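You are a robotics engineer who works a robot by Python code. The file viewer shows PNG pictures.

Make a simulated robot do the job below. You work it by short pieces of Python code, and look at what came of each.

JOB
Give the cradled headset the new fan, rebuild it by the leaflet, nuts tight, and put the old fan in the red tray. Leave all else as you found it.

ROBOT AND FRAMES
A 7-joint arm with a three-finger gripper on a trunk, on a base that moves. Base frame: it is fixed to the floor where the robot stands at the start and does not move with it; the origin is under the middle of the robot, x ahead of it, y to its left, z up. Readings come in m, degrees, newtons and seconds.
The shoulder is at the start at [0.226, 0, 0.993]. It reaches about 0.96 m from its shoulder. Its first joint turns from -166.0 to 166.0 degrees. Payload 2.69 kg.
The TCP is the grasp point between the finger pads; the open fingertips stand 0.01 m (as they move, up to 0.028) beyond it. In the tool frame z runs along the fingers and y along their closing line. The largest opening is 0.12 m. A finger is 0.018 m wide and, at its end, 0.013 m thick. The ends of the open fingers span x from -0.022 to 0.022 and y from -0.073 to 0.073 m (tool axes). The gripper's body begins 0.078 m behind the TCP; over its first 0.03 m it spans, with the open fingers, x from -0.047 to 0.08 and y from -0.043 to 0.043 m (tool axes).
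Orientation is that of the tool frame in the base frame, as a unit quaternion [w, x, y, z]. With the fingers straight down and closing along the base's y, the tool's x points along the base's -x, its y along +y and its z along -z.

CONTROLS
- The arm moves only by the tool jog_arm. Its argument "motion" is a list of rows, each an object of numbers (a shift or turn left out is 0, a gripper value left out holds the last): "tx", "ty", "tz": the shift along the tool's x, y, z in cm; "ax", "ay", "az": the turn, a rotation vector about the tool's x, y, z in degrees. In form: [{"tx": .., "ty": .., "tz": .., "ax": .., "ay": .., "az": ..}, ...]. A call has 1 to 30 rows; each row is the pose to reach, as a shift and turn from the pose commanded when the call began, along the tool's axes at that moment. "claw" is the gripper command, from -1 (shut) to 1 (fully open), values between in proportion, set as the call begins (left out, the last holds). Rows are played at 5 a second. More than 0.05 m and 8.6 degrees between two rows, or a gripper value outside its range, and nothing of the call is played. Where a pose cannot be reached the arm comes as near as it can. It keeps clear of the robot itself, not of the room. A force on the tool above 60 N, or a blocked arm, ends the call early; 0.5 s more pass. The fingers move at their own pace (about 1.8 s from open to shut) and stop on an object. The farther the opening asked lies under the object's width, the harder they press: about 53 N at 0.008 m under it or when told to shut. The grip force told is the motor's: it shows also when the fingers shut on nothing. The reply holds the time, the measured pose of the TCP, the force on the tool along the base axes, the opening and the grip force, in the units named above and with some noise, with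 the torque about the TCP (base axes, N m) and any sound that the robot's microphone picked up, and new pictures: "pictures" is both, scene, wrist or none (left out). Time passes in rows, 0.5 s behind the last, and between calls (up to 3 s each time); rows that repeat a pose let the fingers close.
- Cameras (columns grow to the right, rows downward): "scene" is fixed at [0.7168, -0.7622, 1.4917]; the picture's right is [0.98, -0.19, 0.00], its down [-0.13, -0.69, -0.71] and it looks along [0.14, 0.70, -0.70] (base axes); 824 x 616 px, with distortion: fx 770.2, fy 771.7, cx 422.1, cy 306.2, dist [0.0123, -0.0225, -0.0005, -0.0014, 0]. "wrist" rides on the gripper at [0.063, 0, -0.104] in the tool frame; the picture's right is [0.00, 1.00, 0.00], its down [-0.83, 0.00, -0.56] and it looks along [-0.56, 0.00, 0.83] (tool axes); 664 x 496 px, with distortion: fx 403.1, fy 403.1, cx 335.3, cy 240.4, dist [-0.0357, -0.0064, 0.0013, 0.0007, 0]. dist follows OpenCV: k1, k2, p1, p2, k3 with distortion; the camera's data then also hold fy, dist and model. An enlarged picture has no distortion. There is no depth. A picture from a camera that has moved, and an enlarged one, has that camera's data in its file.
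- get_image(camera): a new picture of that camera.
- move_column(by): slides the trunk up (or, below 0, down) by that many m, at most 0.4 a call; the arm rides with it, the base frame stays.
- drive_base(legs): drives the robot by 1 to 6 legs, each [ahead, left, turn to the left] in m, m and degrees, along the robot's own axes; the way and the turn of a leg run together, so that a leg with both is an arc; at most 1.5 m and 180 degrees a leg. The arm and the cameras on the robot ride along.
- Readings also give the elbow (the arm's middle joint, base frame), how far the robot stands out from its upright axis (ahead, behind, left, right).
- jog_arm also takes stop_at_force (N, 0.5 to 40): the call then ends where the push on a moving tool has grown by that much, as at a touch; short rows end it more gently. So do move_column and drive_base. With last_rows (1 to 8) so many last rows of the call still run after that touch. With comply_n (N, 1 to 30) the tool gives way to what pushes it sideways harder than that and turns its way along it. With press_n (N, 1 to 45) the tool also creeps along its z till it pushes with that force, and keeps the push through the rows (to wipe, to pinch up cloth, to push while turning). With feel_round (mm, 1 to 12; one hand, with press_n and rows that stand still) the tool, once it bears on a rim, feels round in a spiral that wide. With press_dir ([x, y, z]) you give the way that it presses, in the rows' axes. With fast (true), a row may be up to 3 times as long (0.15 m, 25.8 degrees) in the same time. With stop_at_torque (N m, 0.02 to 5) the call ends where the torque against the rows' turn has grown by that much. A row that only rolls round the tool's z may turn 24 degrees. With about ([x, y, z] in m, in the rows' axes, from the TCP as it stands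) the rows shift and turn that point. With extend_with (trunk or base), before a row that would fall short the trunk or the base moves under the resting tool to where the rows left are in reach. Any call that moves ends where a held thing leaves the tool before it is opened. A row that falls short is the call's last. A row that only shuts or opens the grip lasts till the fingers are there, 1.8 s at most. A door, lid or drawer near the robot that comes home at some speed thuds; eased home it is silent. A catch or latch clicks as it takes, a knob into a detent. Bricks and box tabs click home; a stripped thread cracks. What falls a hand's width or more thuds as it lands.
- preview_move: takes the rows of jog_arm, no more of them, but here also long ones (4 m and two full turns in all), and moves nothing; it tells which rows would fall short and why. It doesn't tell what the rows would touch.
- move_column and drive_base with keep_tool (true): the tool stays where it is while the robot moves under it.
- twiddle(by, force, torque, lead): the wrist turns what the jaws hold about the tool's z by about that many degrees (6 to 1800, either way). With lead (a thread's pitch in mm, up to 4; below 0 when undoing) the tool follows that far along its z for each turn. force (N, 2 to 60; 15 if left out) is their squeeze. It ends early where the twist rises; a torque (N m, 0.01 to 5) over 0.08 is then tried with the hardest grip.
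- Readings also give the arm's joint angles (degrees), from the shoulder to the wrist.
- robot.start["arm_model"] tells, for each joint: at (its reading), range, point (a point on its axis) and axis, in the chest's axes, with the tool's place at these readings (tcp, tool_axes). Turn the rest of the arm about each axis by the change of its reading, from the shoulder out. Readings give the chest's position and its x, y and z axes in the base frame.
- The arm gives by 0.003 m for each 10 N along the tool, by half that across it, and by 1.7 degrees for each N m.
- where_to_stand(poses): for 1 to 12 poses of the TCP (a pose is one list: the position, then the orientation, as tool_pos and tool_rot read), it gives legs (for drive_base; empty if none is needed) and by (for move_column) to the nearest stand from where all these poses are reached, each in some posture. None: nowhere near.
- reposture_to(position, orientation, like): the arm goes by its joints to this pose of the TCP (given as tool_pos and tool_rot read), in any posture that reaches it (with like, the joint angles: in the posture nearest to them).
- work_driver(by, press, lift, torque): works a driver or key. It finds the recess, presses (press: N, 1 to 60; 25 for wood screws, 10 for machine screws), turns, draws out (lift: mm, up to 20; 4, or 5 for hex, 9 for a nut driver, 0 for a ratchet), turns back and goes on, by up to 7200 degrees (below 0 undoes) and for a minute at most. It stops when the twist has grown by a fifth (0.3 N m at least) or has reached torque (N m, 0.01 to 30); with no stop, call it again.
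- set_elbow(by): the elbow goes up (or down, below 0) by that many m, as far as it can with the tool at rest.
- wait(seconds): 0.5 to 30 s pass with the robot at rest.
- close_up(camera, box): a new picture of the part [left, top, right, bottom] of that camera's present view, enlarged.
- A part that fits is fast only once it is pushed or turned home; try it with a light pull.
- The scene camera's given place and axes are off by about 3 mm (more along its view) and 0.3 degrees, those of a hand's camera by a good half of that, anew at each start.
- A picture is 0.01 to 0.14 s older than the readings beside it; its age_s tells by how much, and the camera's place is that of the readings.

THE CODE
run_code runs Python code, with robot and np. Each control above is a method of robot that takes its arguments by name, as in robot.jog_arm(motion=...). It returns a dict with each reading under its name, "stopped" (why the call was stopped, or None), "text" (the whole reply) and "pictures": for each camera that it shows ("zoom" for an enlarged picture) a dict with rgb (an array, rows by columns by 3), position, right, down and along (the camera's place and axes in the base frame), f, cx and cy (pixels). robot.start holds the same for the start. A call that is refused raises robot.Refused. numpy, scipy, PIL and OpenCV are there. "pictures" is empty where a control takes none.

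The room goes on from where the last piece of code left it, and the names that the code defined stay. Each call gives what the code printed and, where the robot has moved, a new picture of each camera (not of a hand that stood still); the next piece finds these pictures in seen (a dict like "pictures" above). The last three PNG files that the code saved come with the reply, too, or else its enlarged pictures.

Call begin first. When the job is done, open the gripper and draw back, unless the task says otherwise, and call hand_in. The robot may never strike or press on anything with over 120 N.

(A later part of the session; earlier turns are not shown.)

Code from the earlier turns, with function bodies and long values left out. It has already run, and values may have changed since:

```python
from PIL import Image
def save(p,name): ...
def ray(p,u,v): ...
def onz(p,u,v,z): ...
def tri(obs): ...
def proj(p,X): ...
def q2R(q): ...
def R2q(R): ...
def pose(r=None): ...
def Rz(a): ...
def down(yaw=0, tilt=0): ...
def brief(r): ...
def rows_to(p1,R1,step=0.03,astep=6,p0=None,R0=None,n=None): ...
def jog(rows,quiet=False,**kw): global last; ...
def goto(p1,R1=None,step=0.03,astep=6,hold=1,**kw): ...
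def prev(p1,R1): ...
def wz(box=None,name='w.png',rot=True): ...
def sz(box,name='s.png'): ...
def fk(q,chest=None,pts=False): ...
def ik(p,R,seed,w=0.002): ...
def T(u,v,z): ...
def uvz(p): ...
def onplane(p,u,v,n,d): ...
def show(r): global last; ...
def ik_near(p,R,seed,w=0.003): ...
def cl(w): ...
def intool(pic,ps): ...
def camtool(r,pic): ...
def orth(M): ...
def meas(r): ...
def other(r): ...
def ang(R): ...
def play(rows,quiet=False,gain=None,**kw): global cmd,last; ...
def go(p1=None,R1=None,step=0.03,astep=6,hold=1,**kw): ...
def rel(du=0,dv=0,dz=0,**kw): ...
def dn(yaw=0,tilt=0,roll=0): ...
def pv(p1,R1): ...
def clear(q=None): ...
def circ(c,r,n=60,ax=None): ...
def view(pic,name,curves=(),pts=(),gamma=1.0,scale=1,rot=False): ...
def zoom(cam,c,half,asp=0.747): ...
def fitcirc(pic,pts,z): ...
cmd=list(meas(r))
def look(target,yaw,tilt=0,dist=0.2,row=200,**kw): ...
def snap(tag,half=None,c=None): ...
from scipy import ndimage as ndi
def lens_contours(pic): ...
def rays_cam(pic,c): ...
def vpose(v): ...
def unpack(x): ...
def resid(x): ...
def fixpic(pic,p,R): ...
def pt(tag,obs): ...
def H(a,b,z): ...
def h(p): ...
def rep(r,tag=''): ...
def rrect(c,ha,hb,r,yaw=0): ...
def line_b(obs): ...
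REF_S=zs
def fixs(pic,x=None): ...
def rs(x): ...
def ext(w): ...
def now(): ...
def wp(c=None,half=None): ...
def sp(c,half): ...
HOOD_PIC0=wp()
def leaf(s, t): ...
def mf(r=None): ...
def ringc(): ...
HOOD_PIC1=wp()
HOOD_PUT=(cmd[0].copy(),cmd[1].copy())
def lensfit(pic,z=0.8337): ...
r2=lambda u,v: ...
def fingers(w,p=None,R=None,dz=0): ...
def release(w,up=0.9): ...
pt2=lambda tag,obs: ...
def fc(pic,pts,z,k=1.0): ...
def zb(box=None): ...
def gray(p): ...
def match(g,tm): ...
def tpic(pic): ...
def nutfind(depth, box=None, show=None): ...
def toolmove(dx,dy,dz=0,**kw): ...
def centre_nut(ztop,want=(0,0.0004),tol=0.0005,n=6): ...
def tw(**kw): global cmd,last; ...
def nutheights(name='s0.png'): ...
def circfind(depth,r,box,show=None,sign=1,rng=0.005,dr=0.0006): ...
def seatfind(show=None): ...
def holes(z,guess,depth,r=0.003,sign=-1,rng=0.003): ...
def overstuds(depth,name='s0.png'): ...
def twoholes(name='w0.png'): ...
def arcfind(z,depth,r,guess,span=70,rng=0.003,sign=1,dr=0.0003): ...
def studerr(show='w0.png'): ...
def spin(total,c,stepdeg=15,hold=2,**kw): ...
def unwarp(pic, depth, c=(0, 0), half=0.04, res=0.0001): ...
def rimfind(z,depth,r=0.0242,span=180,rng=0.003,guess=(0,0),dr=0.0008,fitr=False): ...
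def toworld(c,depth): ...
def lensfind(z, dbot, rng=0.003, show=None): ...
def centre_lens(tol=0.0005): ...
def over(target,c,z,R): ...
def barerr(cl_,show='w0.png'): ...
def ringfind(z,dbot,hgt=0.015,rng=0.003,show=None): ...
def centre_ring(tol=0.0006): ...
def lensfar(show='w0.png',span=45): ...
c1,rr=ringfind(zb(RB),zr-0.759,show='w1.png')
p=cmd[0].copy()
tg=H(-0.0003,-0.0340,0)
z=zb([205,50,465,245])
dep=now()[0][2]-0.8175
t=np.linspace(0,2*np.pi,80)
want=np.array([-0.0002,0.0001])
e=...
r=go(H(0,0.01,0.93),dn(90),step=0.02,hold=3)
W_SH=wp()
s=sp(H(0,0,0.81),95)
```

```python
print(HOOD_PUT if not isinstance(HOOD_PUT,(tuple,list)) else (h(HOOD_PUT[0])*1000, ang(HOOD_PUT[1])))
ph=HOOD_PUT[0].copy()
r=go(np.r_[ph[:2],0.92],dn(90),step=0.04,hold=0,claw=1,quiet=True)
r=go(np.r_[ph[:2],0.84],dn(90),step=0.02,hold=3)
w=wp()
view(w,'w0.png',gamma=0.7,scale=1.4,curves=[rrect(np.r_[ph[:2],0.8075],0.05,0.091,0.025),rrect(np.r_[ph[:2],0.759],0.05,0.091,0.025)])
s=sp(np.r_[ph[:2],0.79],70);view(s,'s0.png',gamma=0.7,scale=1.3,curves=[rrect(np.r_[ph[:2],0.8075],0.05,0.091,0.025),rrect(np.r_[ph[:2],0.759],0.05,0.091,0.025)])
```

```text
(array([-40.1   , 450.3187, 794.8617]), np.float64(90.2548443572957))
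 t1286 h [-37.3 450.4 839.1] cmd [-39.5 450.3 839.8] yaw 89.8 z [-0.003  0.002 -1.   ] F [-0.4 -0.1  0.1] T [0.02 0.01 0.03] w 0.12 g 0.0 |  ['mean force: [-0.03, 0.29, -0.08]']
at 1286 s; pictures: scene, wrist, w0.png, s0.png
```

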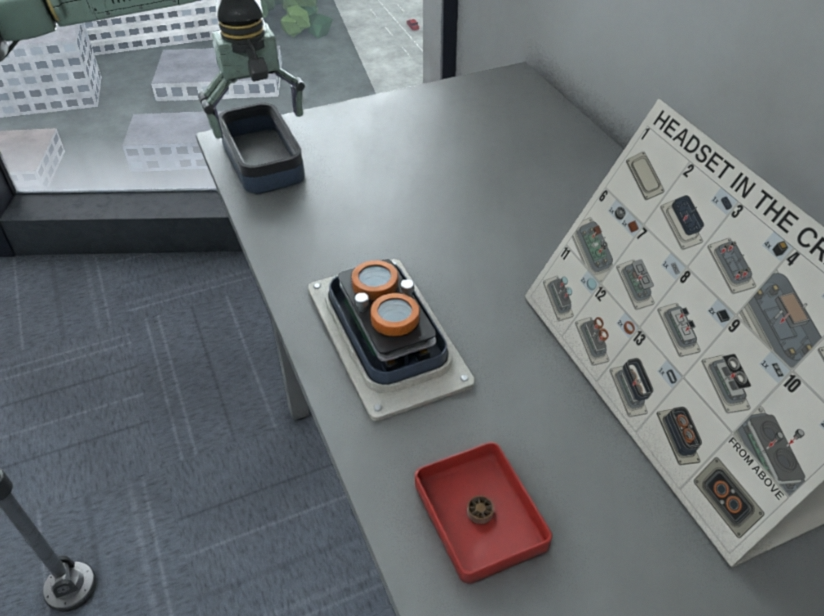

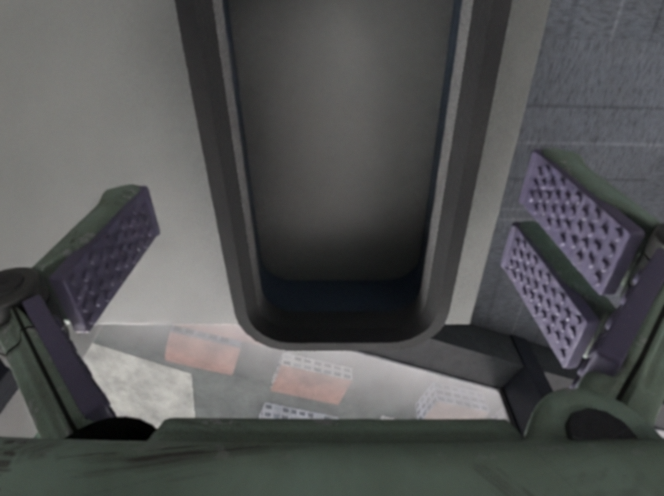

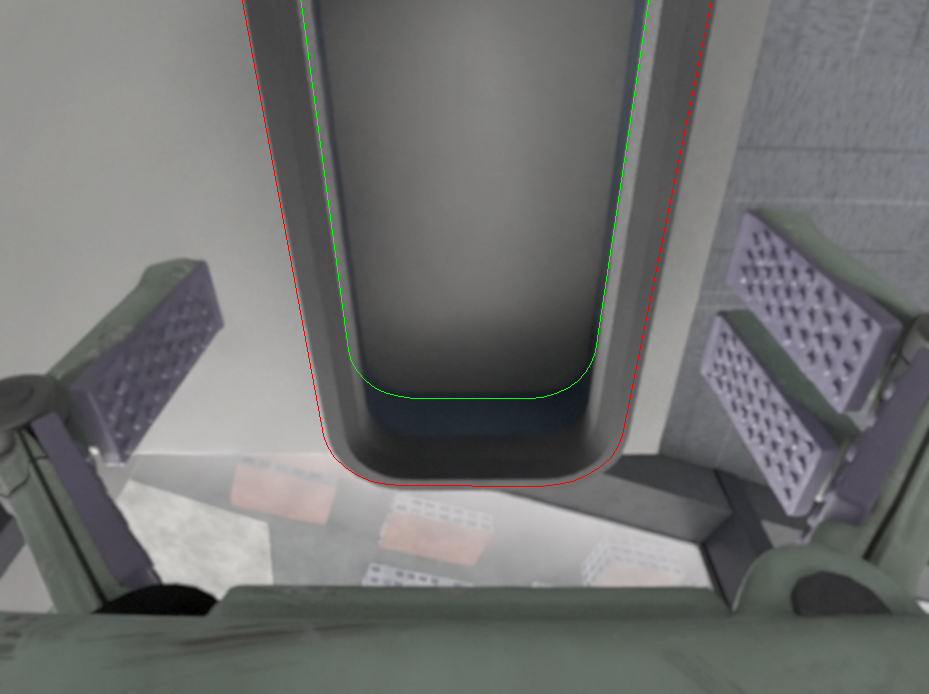

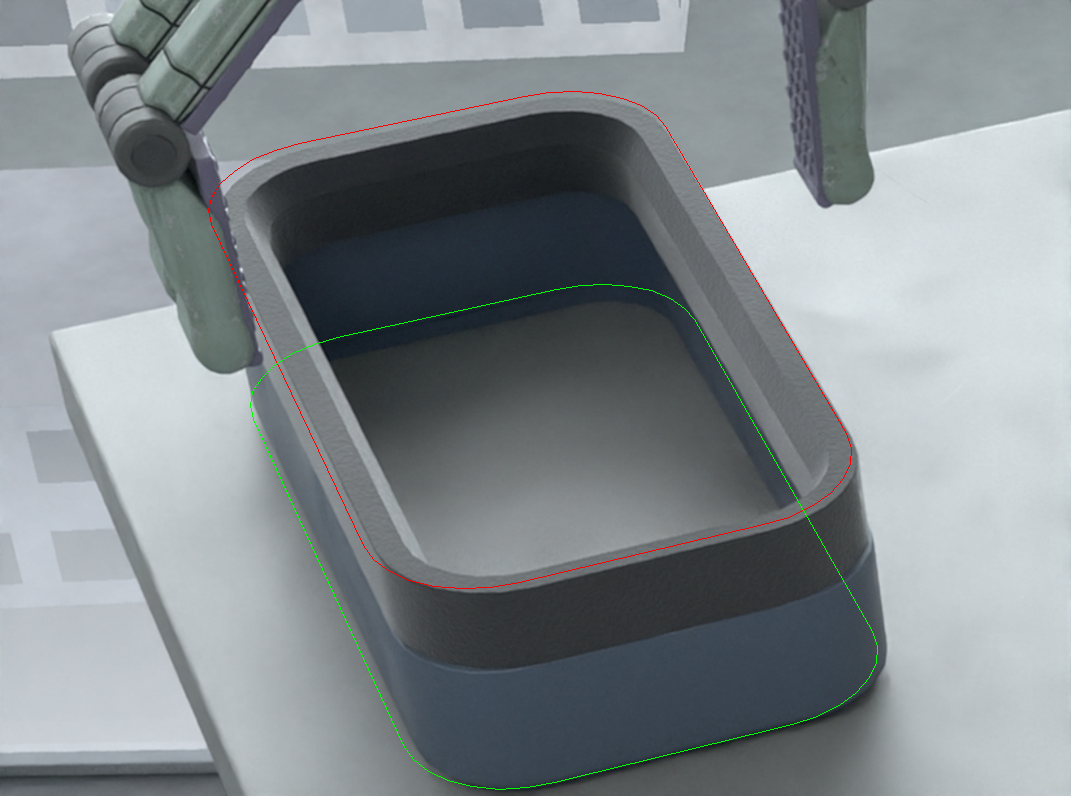

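```python
r=go(np.r_[ph[:2],0.7942],dn(90.2),step=0.008,hold=3,stop_at_force=4,gain=0)
def hoodedges(img):
    # outer silhouette of the hood's top rim in the wrist picture: left/right x at some rows, bottom row at the middle
    a=np.asarray(img).astype(float);g=ndi.gaussian_filter(a.mean(2),0.8)
    out=[]
    for row,xl,xr in [(20,97,575),(80,114,558),(140,132,541),(350,193,484)]:
        pr=g[row-3:row+4].mean(0);d=np.gradient(pr)
        def pk(x0,sg):
            xs=np.arange(x0-14,x0+15);v=sg*d[xs];i=v.argmax();i=min(max(i,1),len(v)-2)
            return xs[i]+0.5*(v[i-1]-v[i+1])/(v[i-1]-2*v[i]+v[i+1])
        out.append((row,round(pk(xl,-1),1),round(pk(xr,1),1)))
    return out
w=wp()
print(hoodedges(HOOD_PIC0['rgb']));print(hoodedges(HOOD_PIC1['rgb']));print(hoodedges(w['rgb']))
def blend(a,b,name,gamma=0.6,scale=1.5):
    ga=(np.asarray(a).mean(2)/255)**gamma;gb=(np.asarray(b).mean(2)/255)**gamma
    im=Image.fromarray((np.dstack([ga,gb,gb])*255).astype(np.uint8));im.resize((int(im.width*scale),int(im.height*scale)),Image.BICUBIC).save(name)
blend(HOOD_PIC1['rgb'],w['rgb'],'w0.png')
```

```text
t1289 h [-38.9 449.7 794.8] cmd [-40.1 450.3 794.2] yaw 90.1 z [ 0.002 -0.    -1.   ] F [-0.3  0.8 -0.2] T [ 0.02  0.01 -0.01] w 0.12 g 0.1 |  ['mean force: [0.1, -0.02, 0.03]']
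[(20, np.float64(97.2), np.float64(575.8)), (80, np.float64(112.7), np.float64(559.0)), (140, np.float64(129.0), np.float64(541.9)), (350, np.float64(188.7), np.float64(479.2))]
[(20, np.float64(94.7), np.float64(586.8)), (80, np.float64(110.8), np.float64(559.5)), (140, np.float64(127.3), np.float64(548.5)), (350, np.float64(188.8), np.float64(479.0))]
[(20, np.float64(101.8), np.float64(583.8)), (80, np.float64(117.8), np.float64(566.8)), (140, np.float64(133.7), np.float64(549.5)), (350, np.float64(193.3), np.float64(485.5))]
at 1289 s; pictures: scene, wrist, w0.png
```

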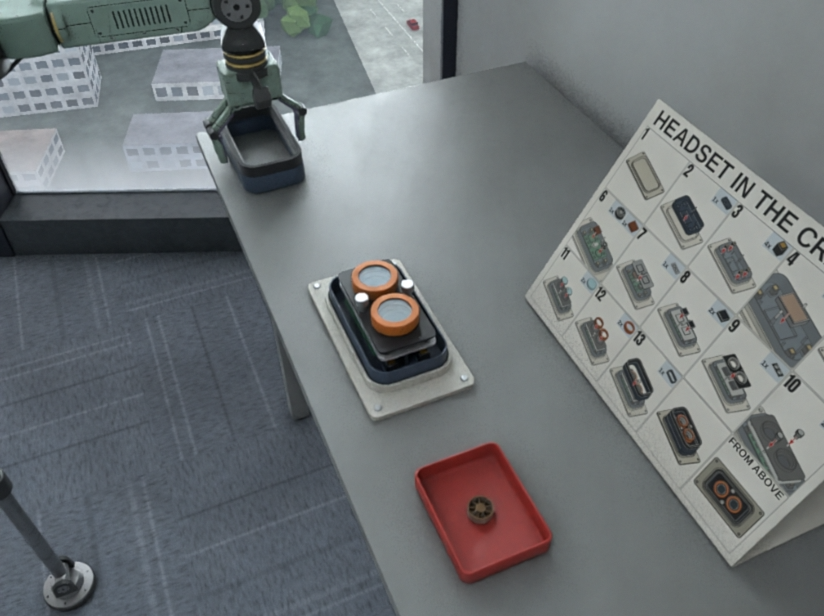

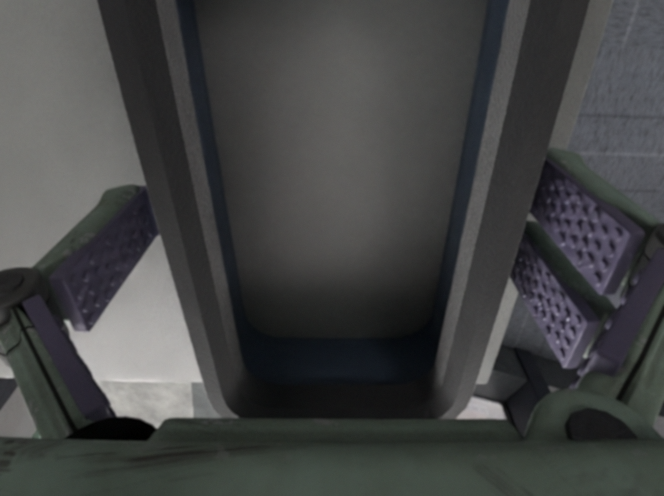

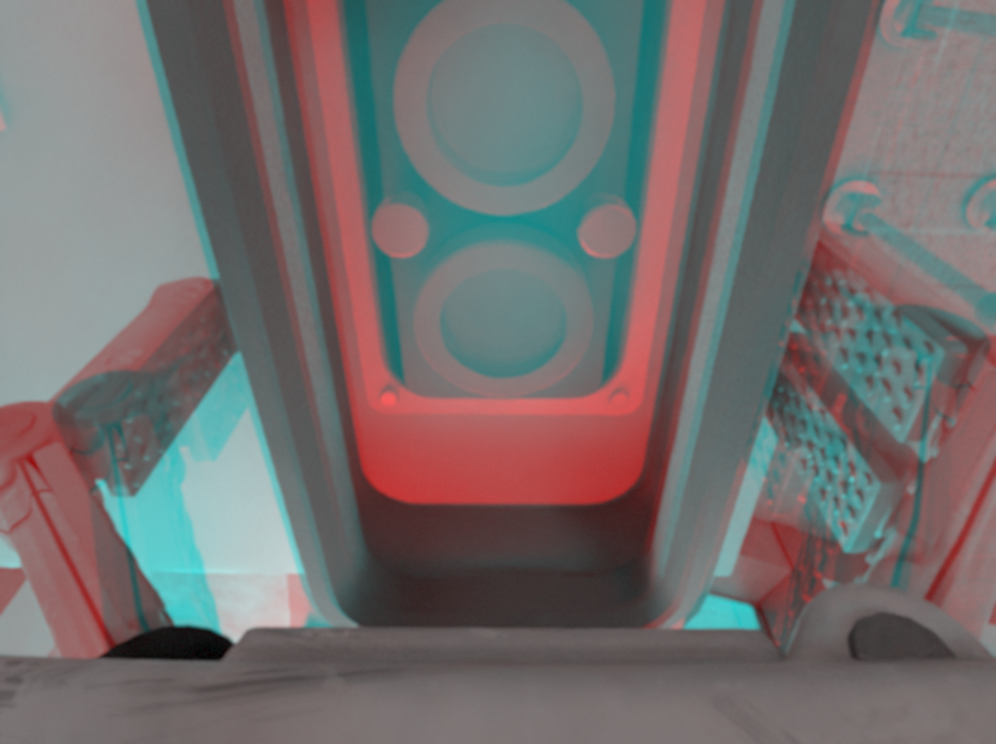

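```python
r=toolmove(0,0.0010)
print(hoodedges(wp()['rgb']))
r=play([{}]*3,claw=cl(0.106),quiet=True)
r=play([{}]*6,claw=cl(0.093))
zh=now()[0][2];print(zh)
print(hoodedges(wp()['rgb']))
r=rel(0,0,0.015,step=0.003,hold=3)
w=wp();print(hoodedges(w['rgb']))
blend(HOOD_PIC1['rgb'],w['rgb'],'w0.png')
HOOD_PIC2=w
```

```text
t1290 h [-39.9 449.4 794.7] cmd [-41.1 450.3 794.2] yaw 90.1 z [ 0.002 -0.001 -1.   ] F [-0.2 -0.7  0.5] T [-0.02  0.   -0.02] w 0.12 g 0.0 |  ['mean force: [0.52, -0.04, 0.14]']
[(20, np.float64(95.3), np.float64(576.9)), (80, np.float64(111.4), np.float64(560.5)), (140, np.float64(127.8), np.float64(543.5)), (350, np.float64(189.4), np.float64(481.1))]
 t1293 h [-40.  449.4 794.9] cmd [-40.7 450.  794.4] yaw 90.1 z [ 0.002 -0.001 -1.   ] F [ 0.3  0.5 -0.1] T [-0.07 -0.02  0.04] w 0.1001 g 39.8 |  ['mean force: [-0.26, -0.22, 0.44]']
0.7946731389144842
[(20, np.float64(95.0), np.float64(575.2)), (80, np.float64(111.1), np.float64(559.0)), (140, np.float64(127.8), np.float64(542.3)), (350, np.float64(188.7), np.float64(480.0))]
 t1295 h [-40.2 450.7 809.3] cmd [-40.7 450.  809.4] yaw 90.1 z [ 0.003 -0.001 -1.   ] F [ 0.3  0.3 -0.9] T [-0.02  0.01  0.02] w 0.1001 g 39.4 |  ['mean force: [0.22, -0.17, -0.73]']
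[(20, np.float64(95.1), np.float64(575.1)), (80, np.float64(111.1), np.float64(558.8)), (140, np.float64(127.9), np.float64(541.7)), (350, np.float64(188.8), np.float64(472.4))]
at 1295 s; pictures: scene, wrist, w0.png
```

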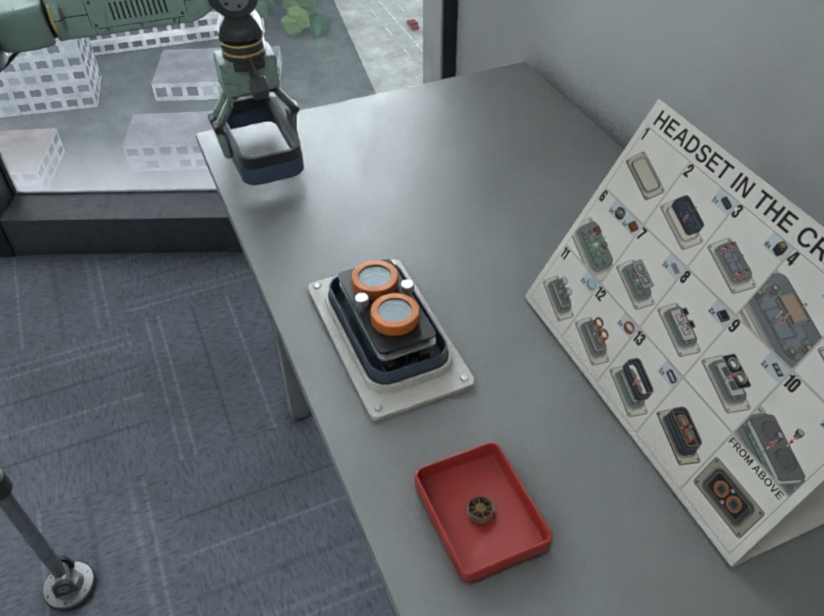

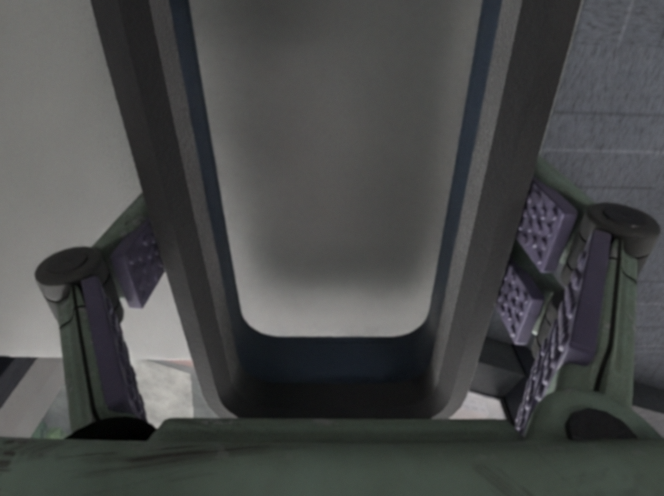

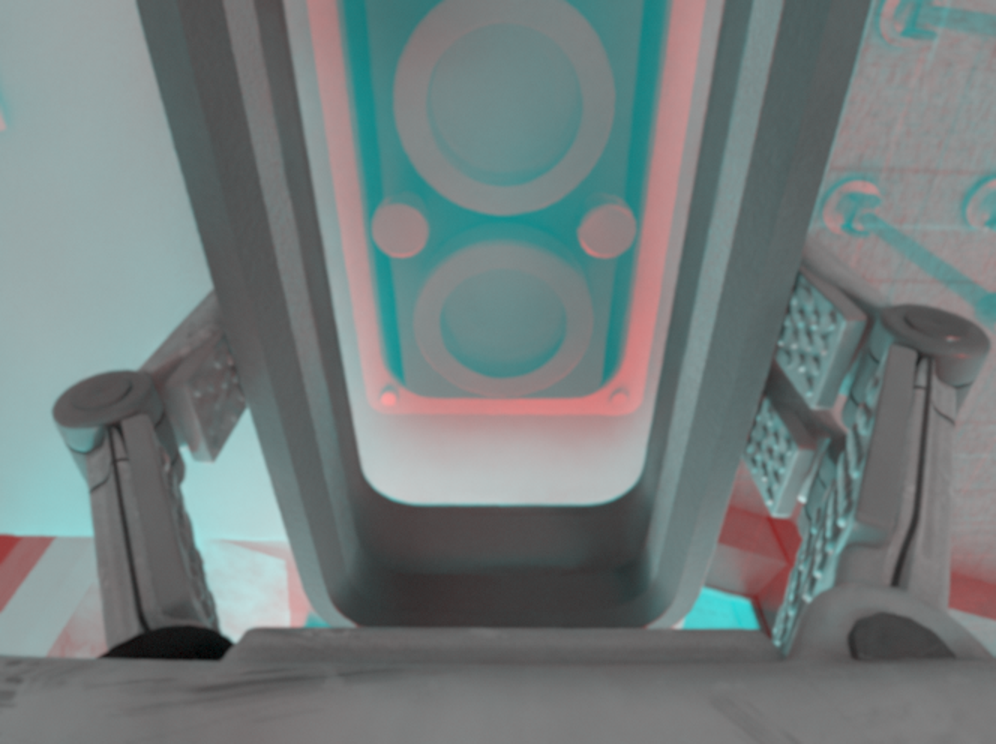

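```python
def rings_tool(pic,depth):
    z=tpic(pic);out=[]
    for c in lens_contours(pic):
        P=np.array([onz(z,*p,depth)[:2] for p in c])
        A=np.c_[2*P,np.ones(len(P))];s=np.linalg.lstsq(A,(P**2).sum(1),rcond=None)[0]
        out.append(np.r_[s[:2],np.sqrt(s[2]+s[:2]@s[:2])])
    out=np.array(sorted(out,key=lambda v:-v[0]))
    return out
def ringpose(pic,depth):
    # depth refined so that the rings' inner radius comes out as in the reference
    o=rings_tool(pic,depth)
    m=o[:,:2].mean(0);d=o[0,:2]-o[-1,:2]
    return m,np.degrees(np.arctan2(d[1],d[0])),np.linalg.norm(d),o[:,2]
for dep in (-0.005,-0.006,-0.007): print(dep,[np.round(np.array(v)*(1 if i==1 else 1000),2) for i,v in enumerate(ringpose(HOOD_PIC0,dep))])
p=cmd[0].copy();p[2]=0.905
r=go(p,step=0.02,hold=0,quiet=True)
r=go(H(0,-0.001,0.905),dn(90),step=0.025,hold=1,quiet=True)
r=go(H(0,-0.001,0.885),dn(90),step=0.005,hold=3)
w=wp();print([np.round(np.array(v)*(1 if i==1 else 1000),2) for i,v in enumerate(ringpose(w,now()[0][2]-0.835))])
print(hoodedges(w['rgb']))
```

```text
-0.005 [array([ 1.67, -0.06]), np.float64(0.2), np.float64(65.03), array([19.85, 19.73])]
-0.006 [array([ 2.32, -0.06]), np.float64(0.2), np.float64(64.38), array([19.65, 19.53])]
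-0.007 [array([ 2.97, -0.07]), np.float64(0.2), np.float64(63.73), array([19.45, 19.34])]
 t1302 h [  0.6  -1.7 885.2] cmd [  0.1  -1.1 885. ] yaw 90.1 z [ 0.003 -0.001 -1.   ] F [-0.1  0.2 -0.4] T [-0.02  0.02  0.  ] w 0.1001 g 39.2 |  ['mean force: [-0.22, 0.12, -1.13]']
[array([0.53, 1.3 ]), np.float64(0.16), np.float64(65.23), array([19.88, 19.77])]
[(20, np.float64(95.0), np.float64(574.8)), (80, np.float64(111.0), np.float64(558.6)), (140, np.float64(127.5), np.float64(550.5)), (350, np.float64(188.8), np.float64(480.1))]
at 1302 s; pictures: scene, wrist
```

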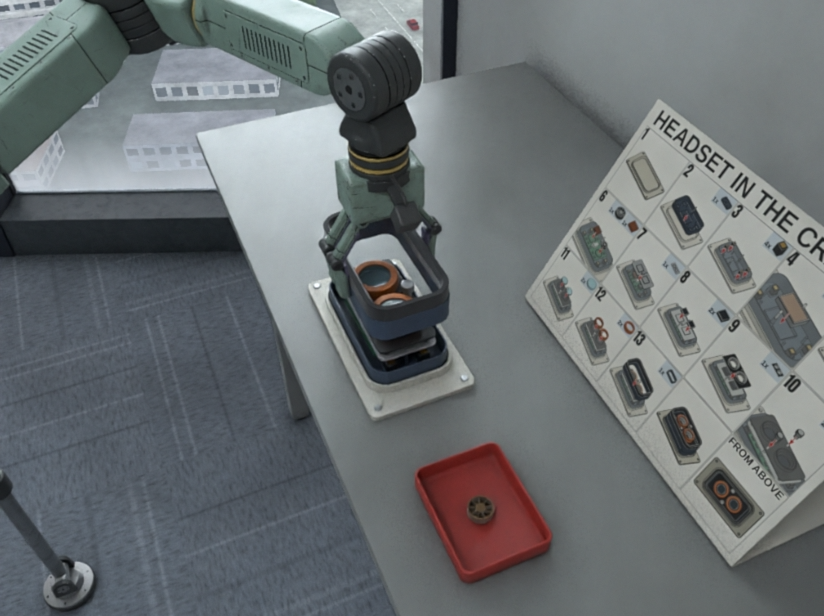

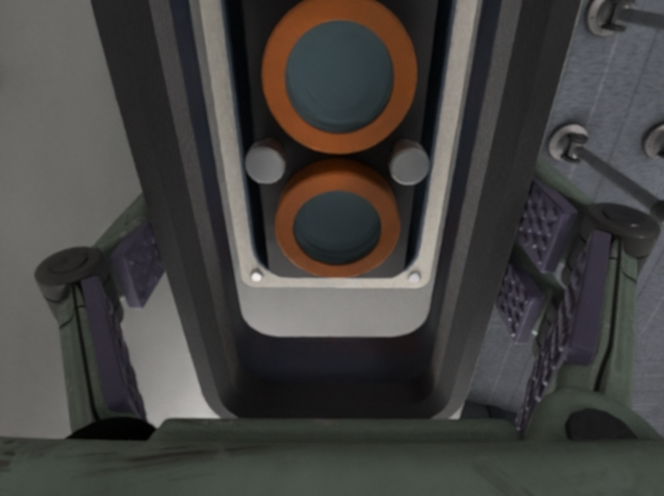

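```python
def nutfit(pic,depth,g0,rng=0.004):
    z=tpic(pic);g=np.log(ndi.gaussian_filter(gray(z),0.7)+10);t=np.linspace(0,2*np.pi,60,endpoint=False)
    def C(x,y,rr,d=depth): return np.c_[x+rr*np.cos(t),y+rr*np.sin(t),np.full(len(t),d)]
    def score(x,y):
        a,b=[ndi.map_coordinates(g,proj(z,P)[:,::-1].T,order=1,mode='nearest') for P in (C(x,y,0.0072,depth+0.0004),C(x,y,0.0088,depth+0.0008))]
        d=a-b;return np.mean(np.sign(d)*np.sqrt(np.abs(d)))
    best=max((score(x,y),x,y) for x in g0[0]+np.arange(-rng,rng+1e-4,0.0004) for y in g0[1]+np.arange(-rng,rng+1e-4,0.0004))
    best=max((score(x,y),x,y) for x in best[1]+np.arange(-0.0004,0.00041,0.0001) for y in best[2]+np.arange(-0.0004,0.00041,0.0001))
    return np.array(best[1:]),C(best[1],best[2],0.008,depth+0.0006)
def hpose(pic,dep0,show=None):
    dep=dep0
    for k in range(3):
        m,a,sp_,rr=ringpose(pic,dep);dep=(dep+0.104)*0.0652/sp_-0.104
    m,a,sp_,rr=ringpose(pic,dep)
    n1,c1_=nutfit(pic,dep-0.0025,m+[0,0.030]);n2,c2_=nutfit(pic,dep-0.0025,m-[0,0.030])
    if show: view(tpic(pic),show,gamma=0.7,scale=1.5,curves=[c1_,c2_])
    d=n1-n2
    print('depth %.1f rings'%(dep*1000),(m*1000).round(2),'ang %.2f'%a,'| nuts',((n1+n2)*500).round(2),'ang %.2f'%np.degrees(np.arctan2(-d[0],d[1])),'dist %.1f'%(np.linalg.norm(d)*1000))
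    return dep,m,a,(n1+n2)/2,np.degrees(np.arctan2(-d[0],d[1]))
REFH=hpose(HOOD_PIC0,-0.005,'w0.png')
hpose(HOOD_PIC1,0.06)
cur=hpose(wp(),0.05,'w1.png')
for P_ in (HOOD_PIC0,HOOD_PIC1,HOOD_PIC2,w):
    a=np.asarray(P_['rgb']).astype(float)[:,300:370].mean(1);b=ndi.gaussian_filter1d((a[:,2]-a[:,0])/(a.sum(1)+20),1);d=np.gradient(b)
    g=np.gradient(ndi.gaussian_filter1d(np.log(a.mean(1)+10),1))
    def pk(v,lo,hi):
        i=lo+v[lo:hi].argmax();return round(float(i+0.5*(v[i-1]-v[i+1])/(v[i-1]-2*v[i]+v[i+1])),2)
    print(pk(-d,374,392),pk(-g,325,345))
```

```text
depth -4.7 rings [ 1.49 -0.06] ang 0.20 | nuts [ 0.54 -0.11] ang -0.10 dist 59.1
depth 60.5 rings [1.33 0.24] ang -0.12 | nuts [0.58 0.24] ang -0.10 dist 59.2
depth 49.9 rings [0.61 1.29] ang 0.13 | nuts [-0.39  0.89] ang 0.19 dist 59.0
379.88 344.78
381.51 335.91
383.04 336.95
382.84 336.83
at 1302 s; pictures: w0.png, w1.png
```

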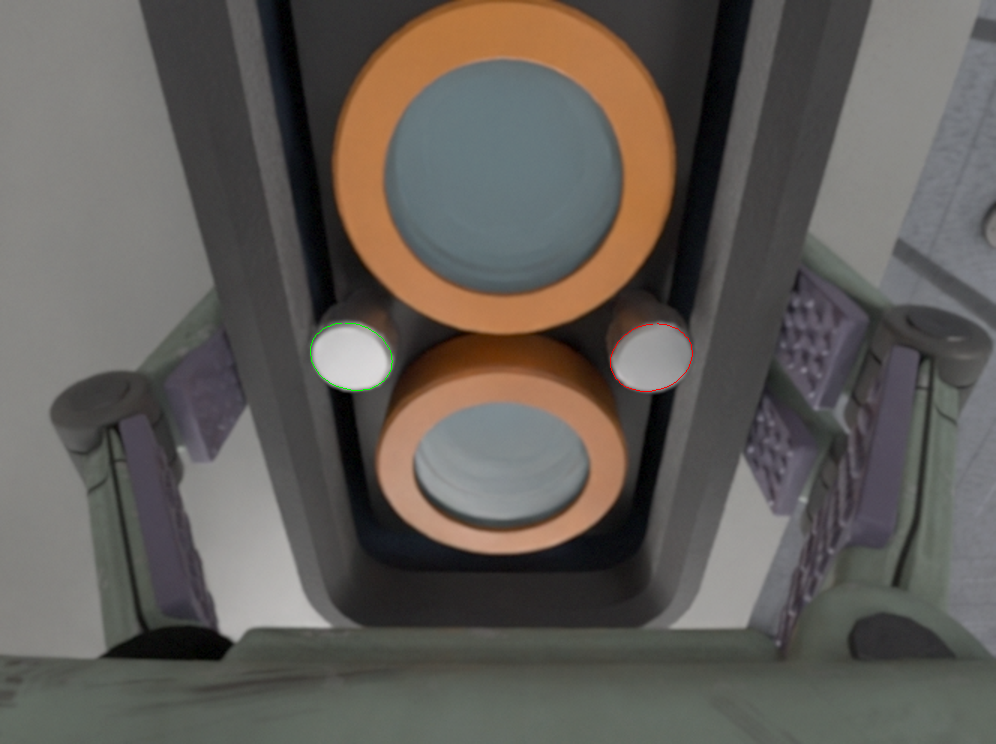

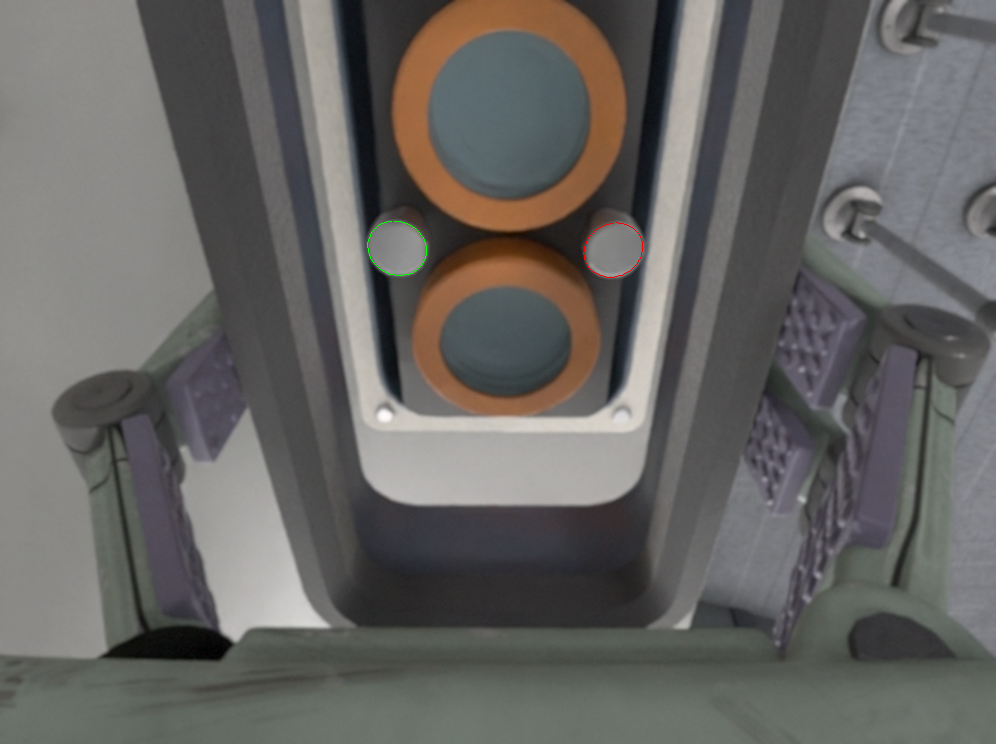

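```python
WANT=np.array([-0.0002,0.0])
r=toolmove(0,0.0009,quiet=True)
r=rel(0,0,0.855-cmd[0][2],step=0.004,hold=2,stop_at_force=3)
cur=hpose(wp(),now()[0][2]-0.835)
r=rel(0,0,0.839-cmd[0][2],step=0.002,hold=3,stop_at_force=3)
def herr():
    cur=hpose(wp(),now()[0][2]-0.835);return (cur[3]+cur[1]-[0.00095,0.0002])/2-WANT,cur
e,cur=herr();print(e*1000)
for i in range(5):
    if np.linalg.norm(e)<0.0005: break
    r=toolmove(*(e*0.7),quiet=True);e,cur=herr();print(e*1000,(h(meas(r)[0])*1000).round(1))
s=sp(H(0,0,0.81),95);view(s,'s0.png',gamma=0.7,scale=1.3)
s=sp(H(-0.01,-0.07,0.80),52);view(s,'s1.png',gamma=0.6,scale=1.3)
```

```text
t1305 h [ -1.2  -2.  854.8] cmd [ -0.8  -1.1 855. ] yaw 90.0 z [ 0.003 -0.    -1.   ] F [-0.   0.4 -0.7] T [ 0.01 -0.03 -0.04] w 0.1001 g 40.5 |  ['mean force: [0.2, 0.01, -0.93]']
depth 20.1 rings [ 0.7  -0.36] ang 0.27 | nuts [-0.5  -0.56] ang 0.20 dist 57.6
 t1308 h [ -0.4  -1.  839.3] cmd [ -0.8  -1.1 839. ] yaw 90.1 z [ 0.003 -0.    -1.   ] F [-0.7 -0.7 -1.2] T [0.02 0.02 0.  ] w 0.1001 g 39.6 |  ['mean force: [-0.06, -0.2, -0.65]']
depth 4.4 rings [1.26 0.07] ang 0.28 | nuts [-0.04 -0.28] ang 0.19 dist 59.3
[ 0.3328 -0.2005]
at 1308 s; pictures: scene, wrist, s0.png, s1.png
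```

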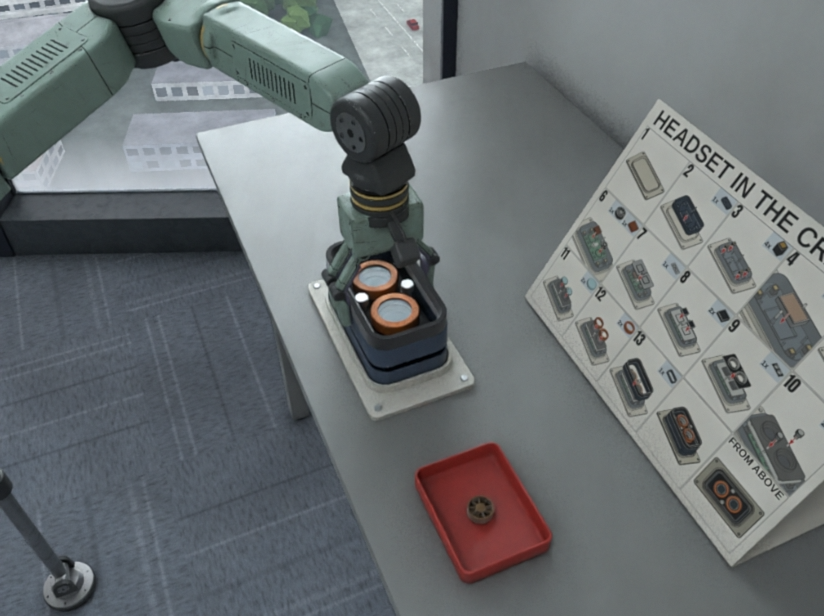

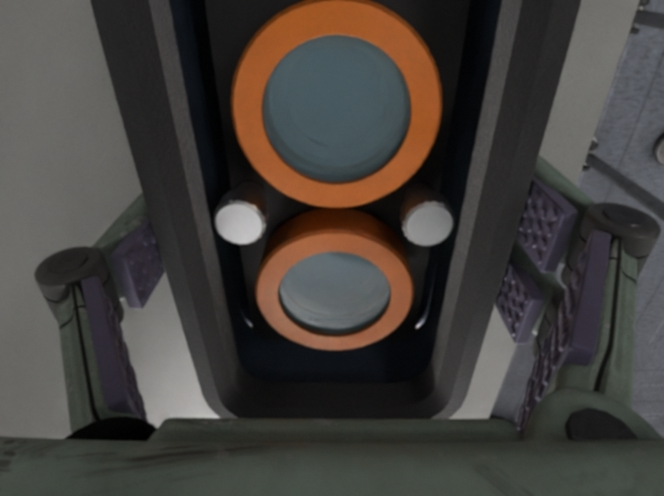

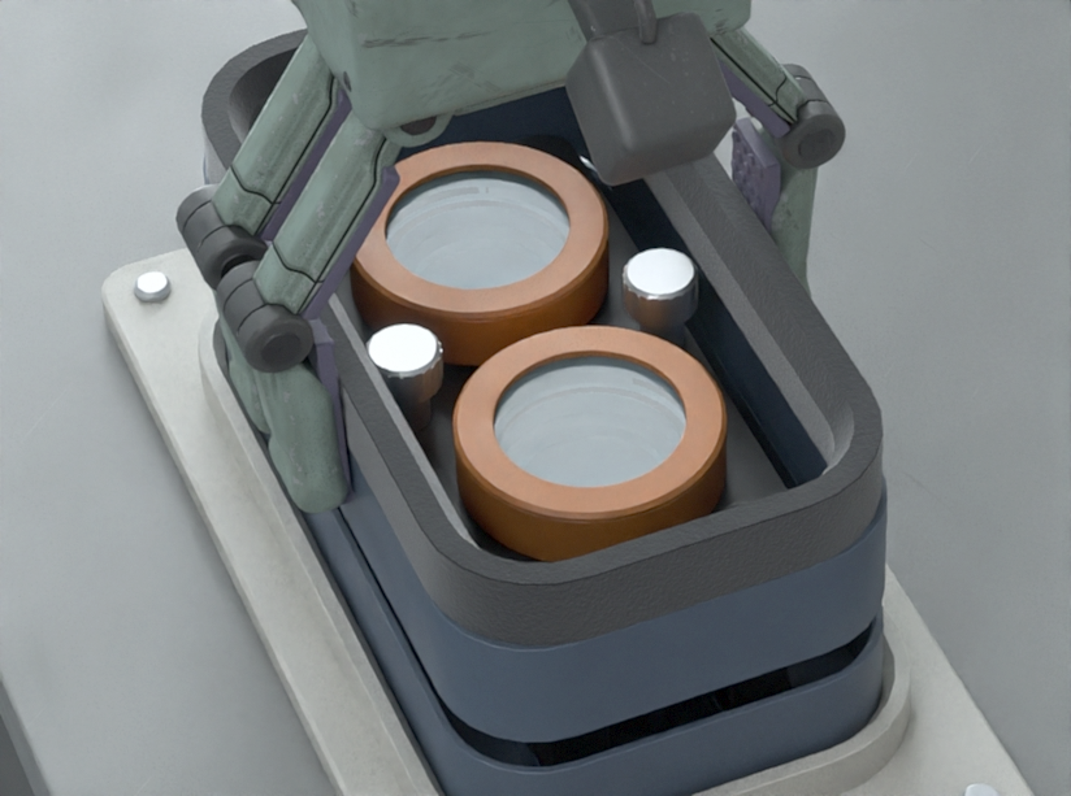

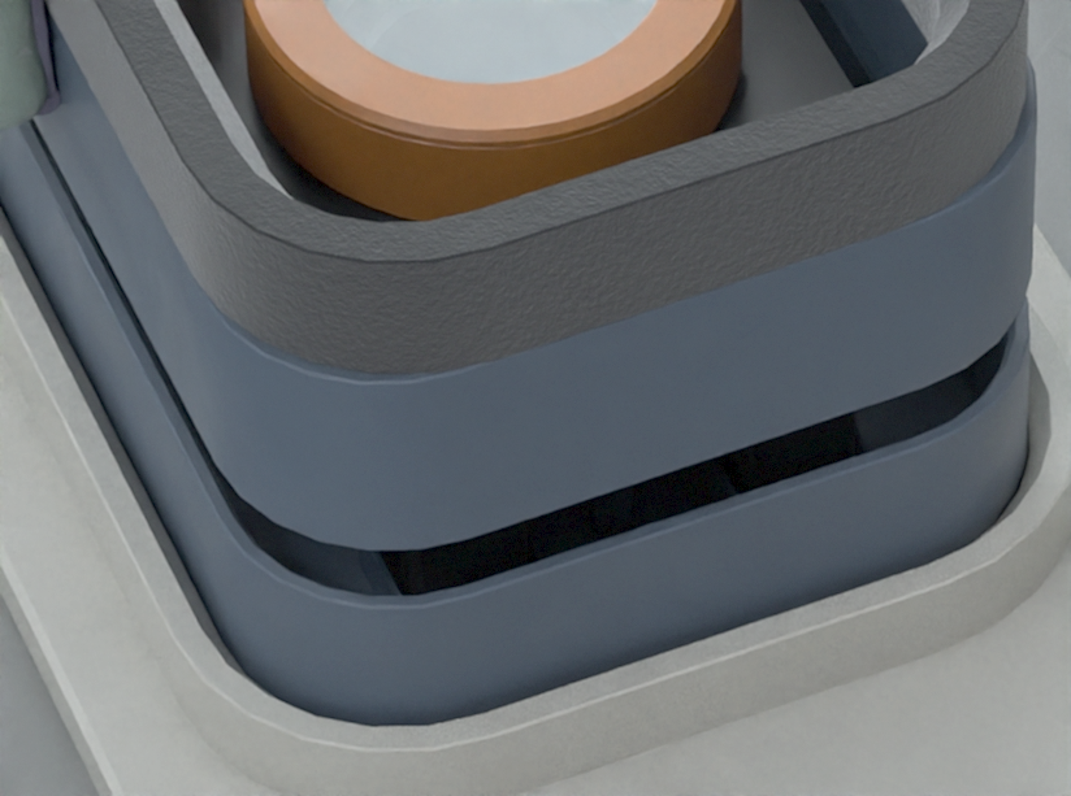

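```python
r=rel(0,0,0.8255-cmd[0][2],step=0.0007,hold=0,stop_at_force=4)
e,cur=herr();print(e*1000)
s=sp(H(0,0,0.81),95);view(s,'s0.png',gamma=0.7,scale=1.3)
s=sp(H(-0.01,-0.07,0.80),52);view(s,'s1.png',gamma=0.6,scale=1.3)
```

```text
t1312 h [  0.4  -0.7 829.1] cmd [  0.4  -0.7 829.1] yaw 90.1 z [ 0.003 -0.001 -1.   ] F [-0.5  0.9 -0.4] T [ 0.03  0.01 -0.03] w 0.1001 g 40.2 | stopped in row 18: the force on the tool changed by as much as was ask ['heard: snap']
depth -4.8 rings [1.01 0.29] ang 0.20 | nuts [-0.39 -0.21] ang 0.19 dist 59.2
[ 0.0347 -0.0623]
at 1312 s; pictures: scene, wrist, s0.png, s1.png
```

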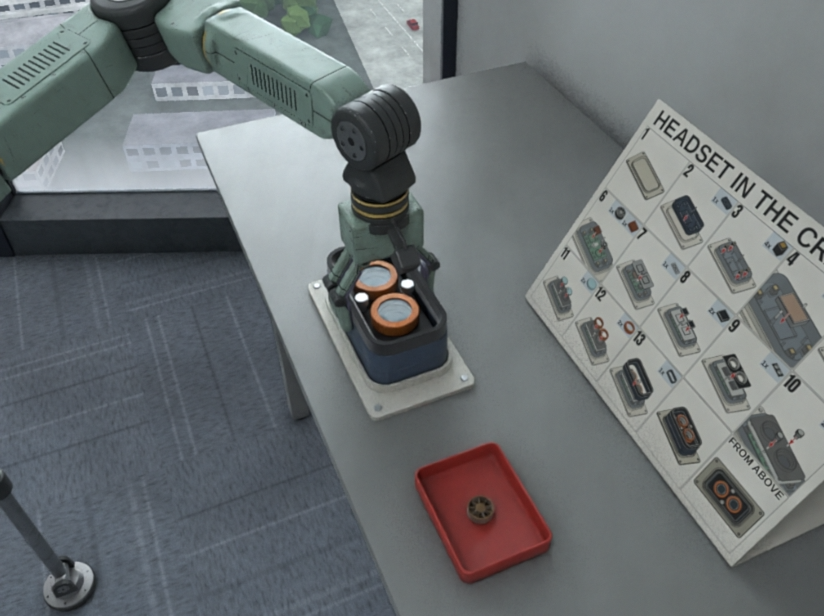

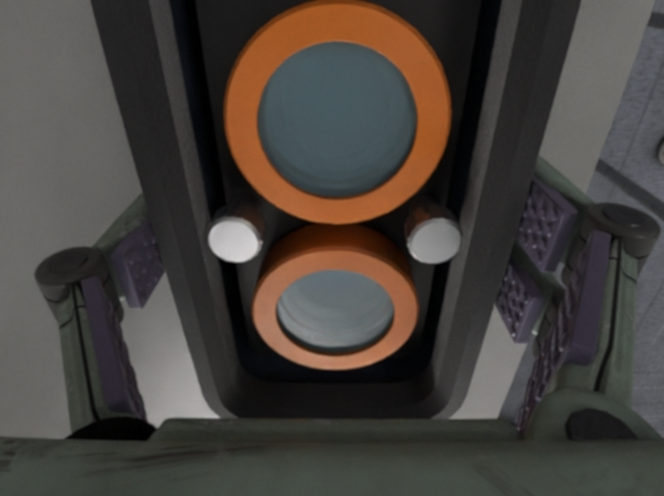

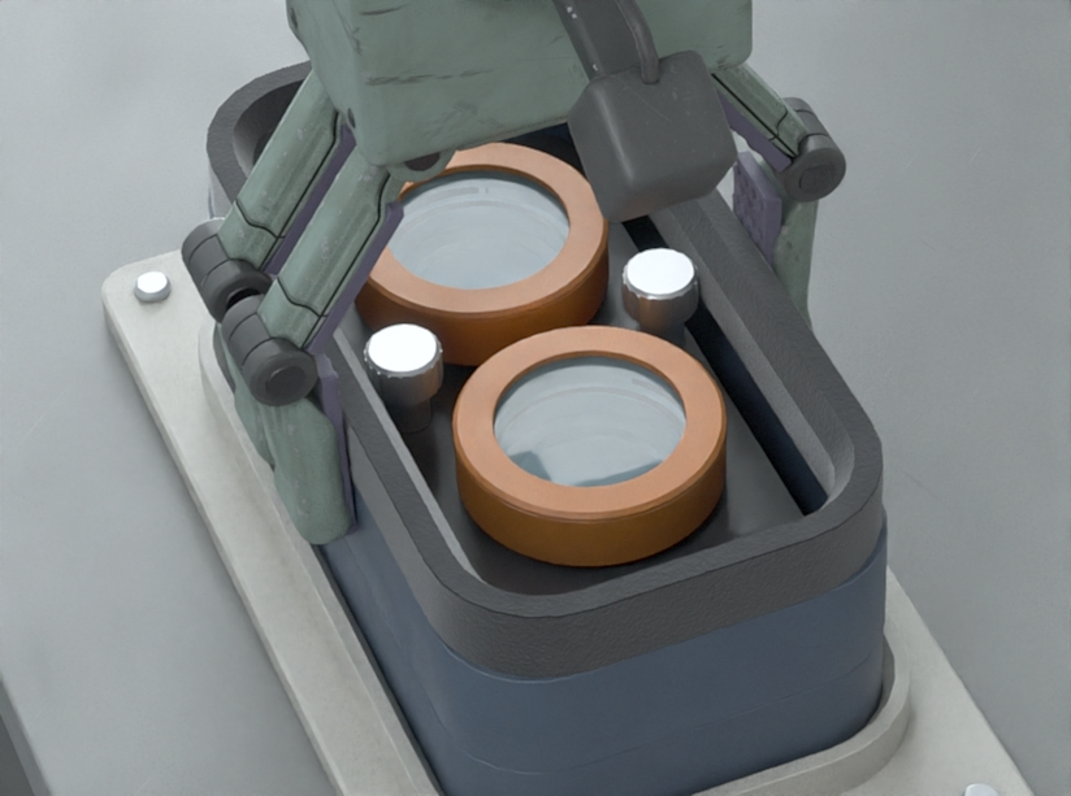

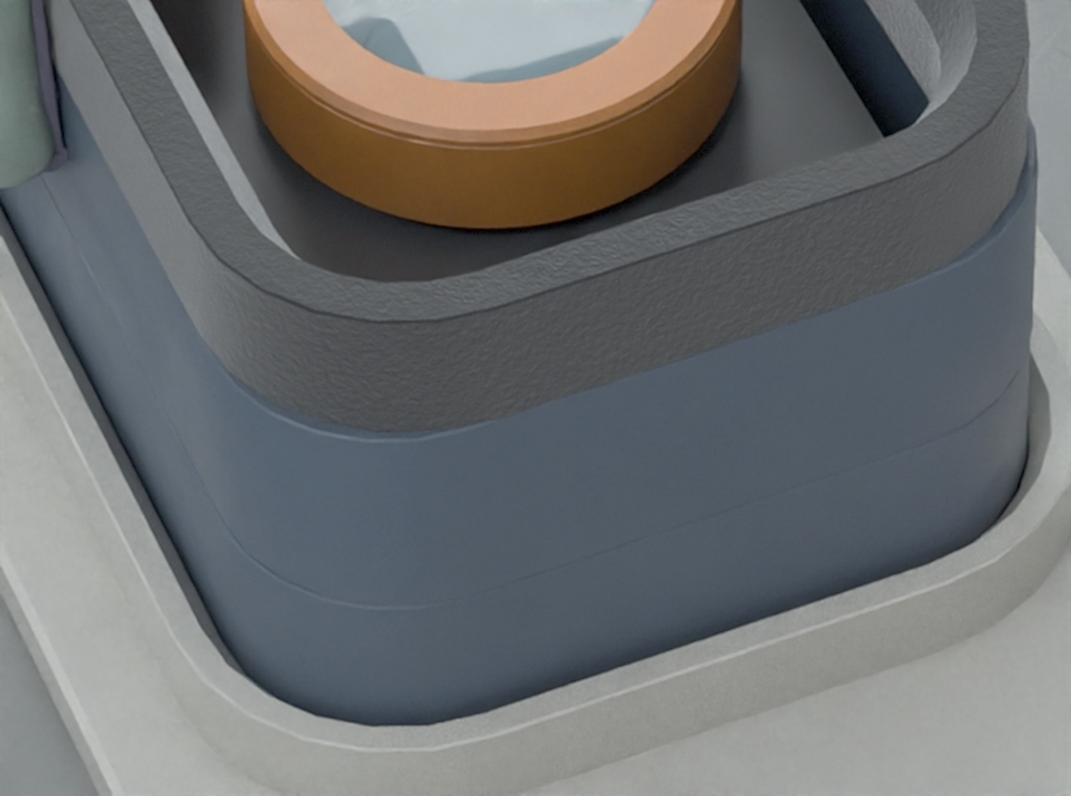

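```python
r=rel(0,0,-0.003,step=0.0007,hold=3);print(mf())
r=rel(0,0,0.0028,step=0.001,hold=3);print(mf())
r=play([{}]*5,claw=1)
r=rel(0,0,0.03,step=0.007,hold=0,quiet=True)
r=go(H(0,0,0.93),step=0.02,hold=0,quiet=True)
r=go(H(-0.02,0.20,0.97),step=0.03,hold=1)
z=robot.close_up(camera='scene',box=[295,225,485,425])['pictures']['zoom']
a=np.asarray(REF_S['rgb']);b=np.asarray(z['rgb'])
Image.fromarray(np.hstack([a,b])).save('cmp.png')
blend(a,b,'bl.png',gamma=0.7,scale=1.3)
z=robot.close_up(camera='scene',box=[400,430,570,590])['pictures']['zoom'];Image.fromarray(z['rgb']).save('tray.png')
```

```text
t1314 h [  0.3  -0.6 829.1] cmd [  0.4  -0.7 826.1] yaw 90.1 z [ 0.004 -0.    -1.   ] F [2.8 0.4 6.7] T [ 0.07  0.07 -0.05] w 0.1001 g 40.2 |  ['mean force: [2.56, -0.04, 6.88]']
[ 2.4891 -0.5997  6.88  ]
 t1315 h [  0.1  -0.5 829.1] cmd [  0.4  -0.7 828.9] yaw 90.1 z [ 0.003 -0.001 -1.   ] F [-0.2  0.7  0.2] T [0.01 0.04 0.05] w 0.1001 g 40.2 |  ['mean force: [0.05, 0.06, 0.18]']
[0.0619 0.0476 0.18  ]
 t1316 h [  0.1  -0.5 829.1] cmd [  0.3  -0.7 828.9] yaw 90.1 z [ 0.003 -0.001 -1.   ] F [-0.7 -0.   0.1] T [-0.01  0.01  0.03] w 0.1201 g 0.1 |  ['mean force: [-0.13, -0.1, 0.2]']
 t1321 h [-21.2 199.9 970.6] cmd [-20.2 200.  970.1] yaw 90.1 z [ 0.004 -0.002 -1.   ] F [-0.1  0.6  0. ] T [0.01 0.03 0.02] w 0.1201 g 0.1 |  []
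at 1321 s; pictures: scene, wrist, cmp.png, bl.png, tray.png
```

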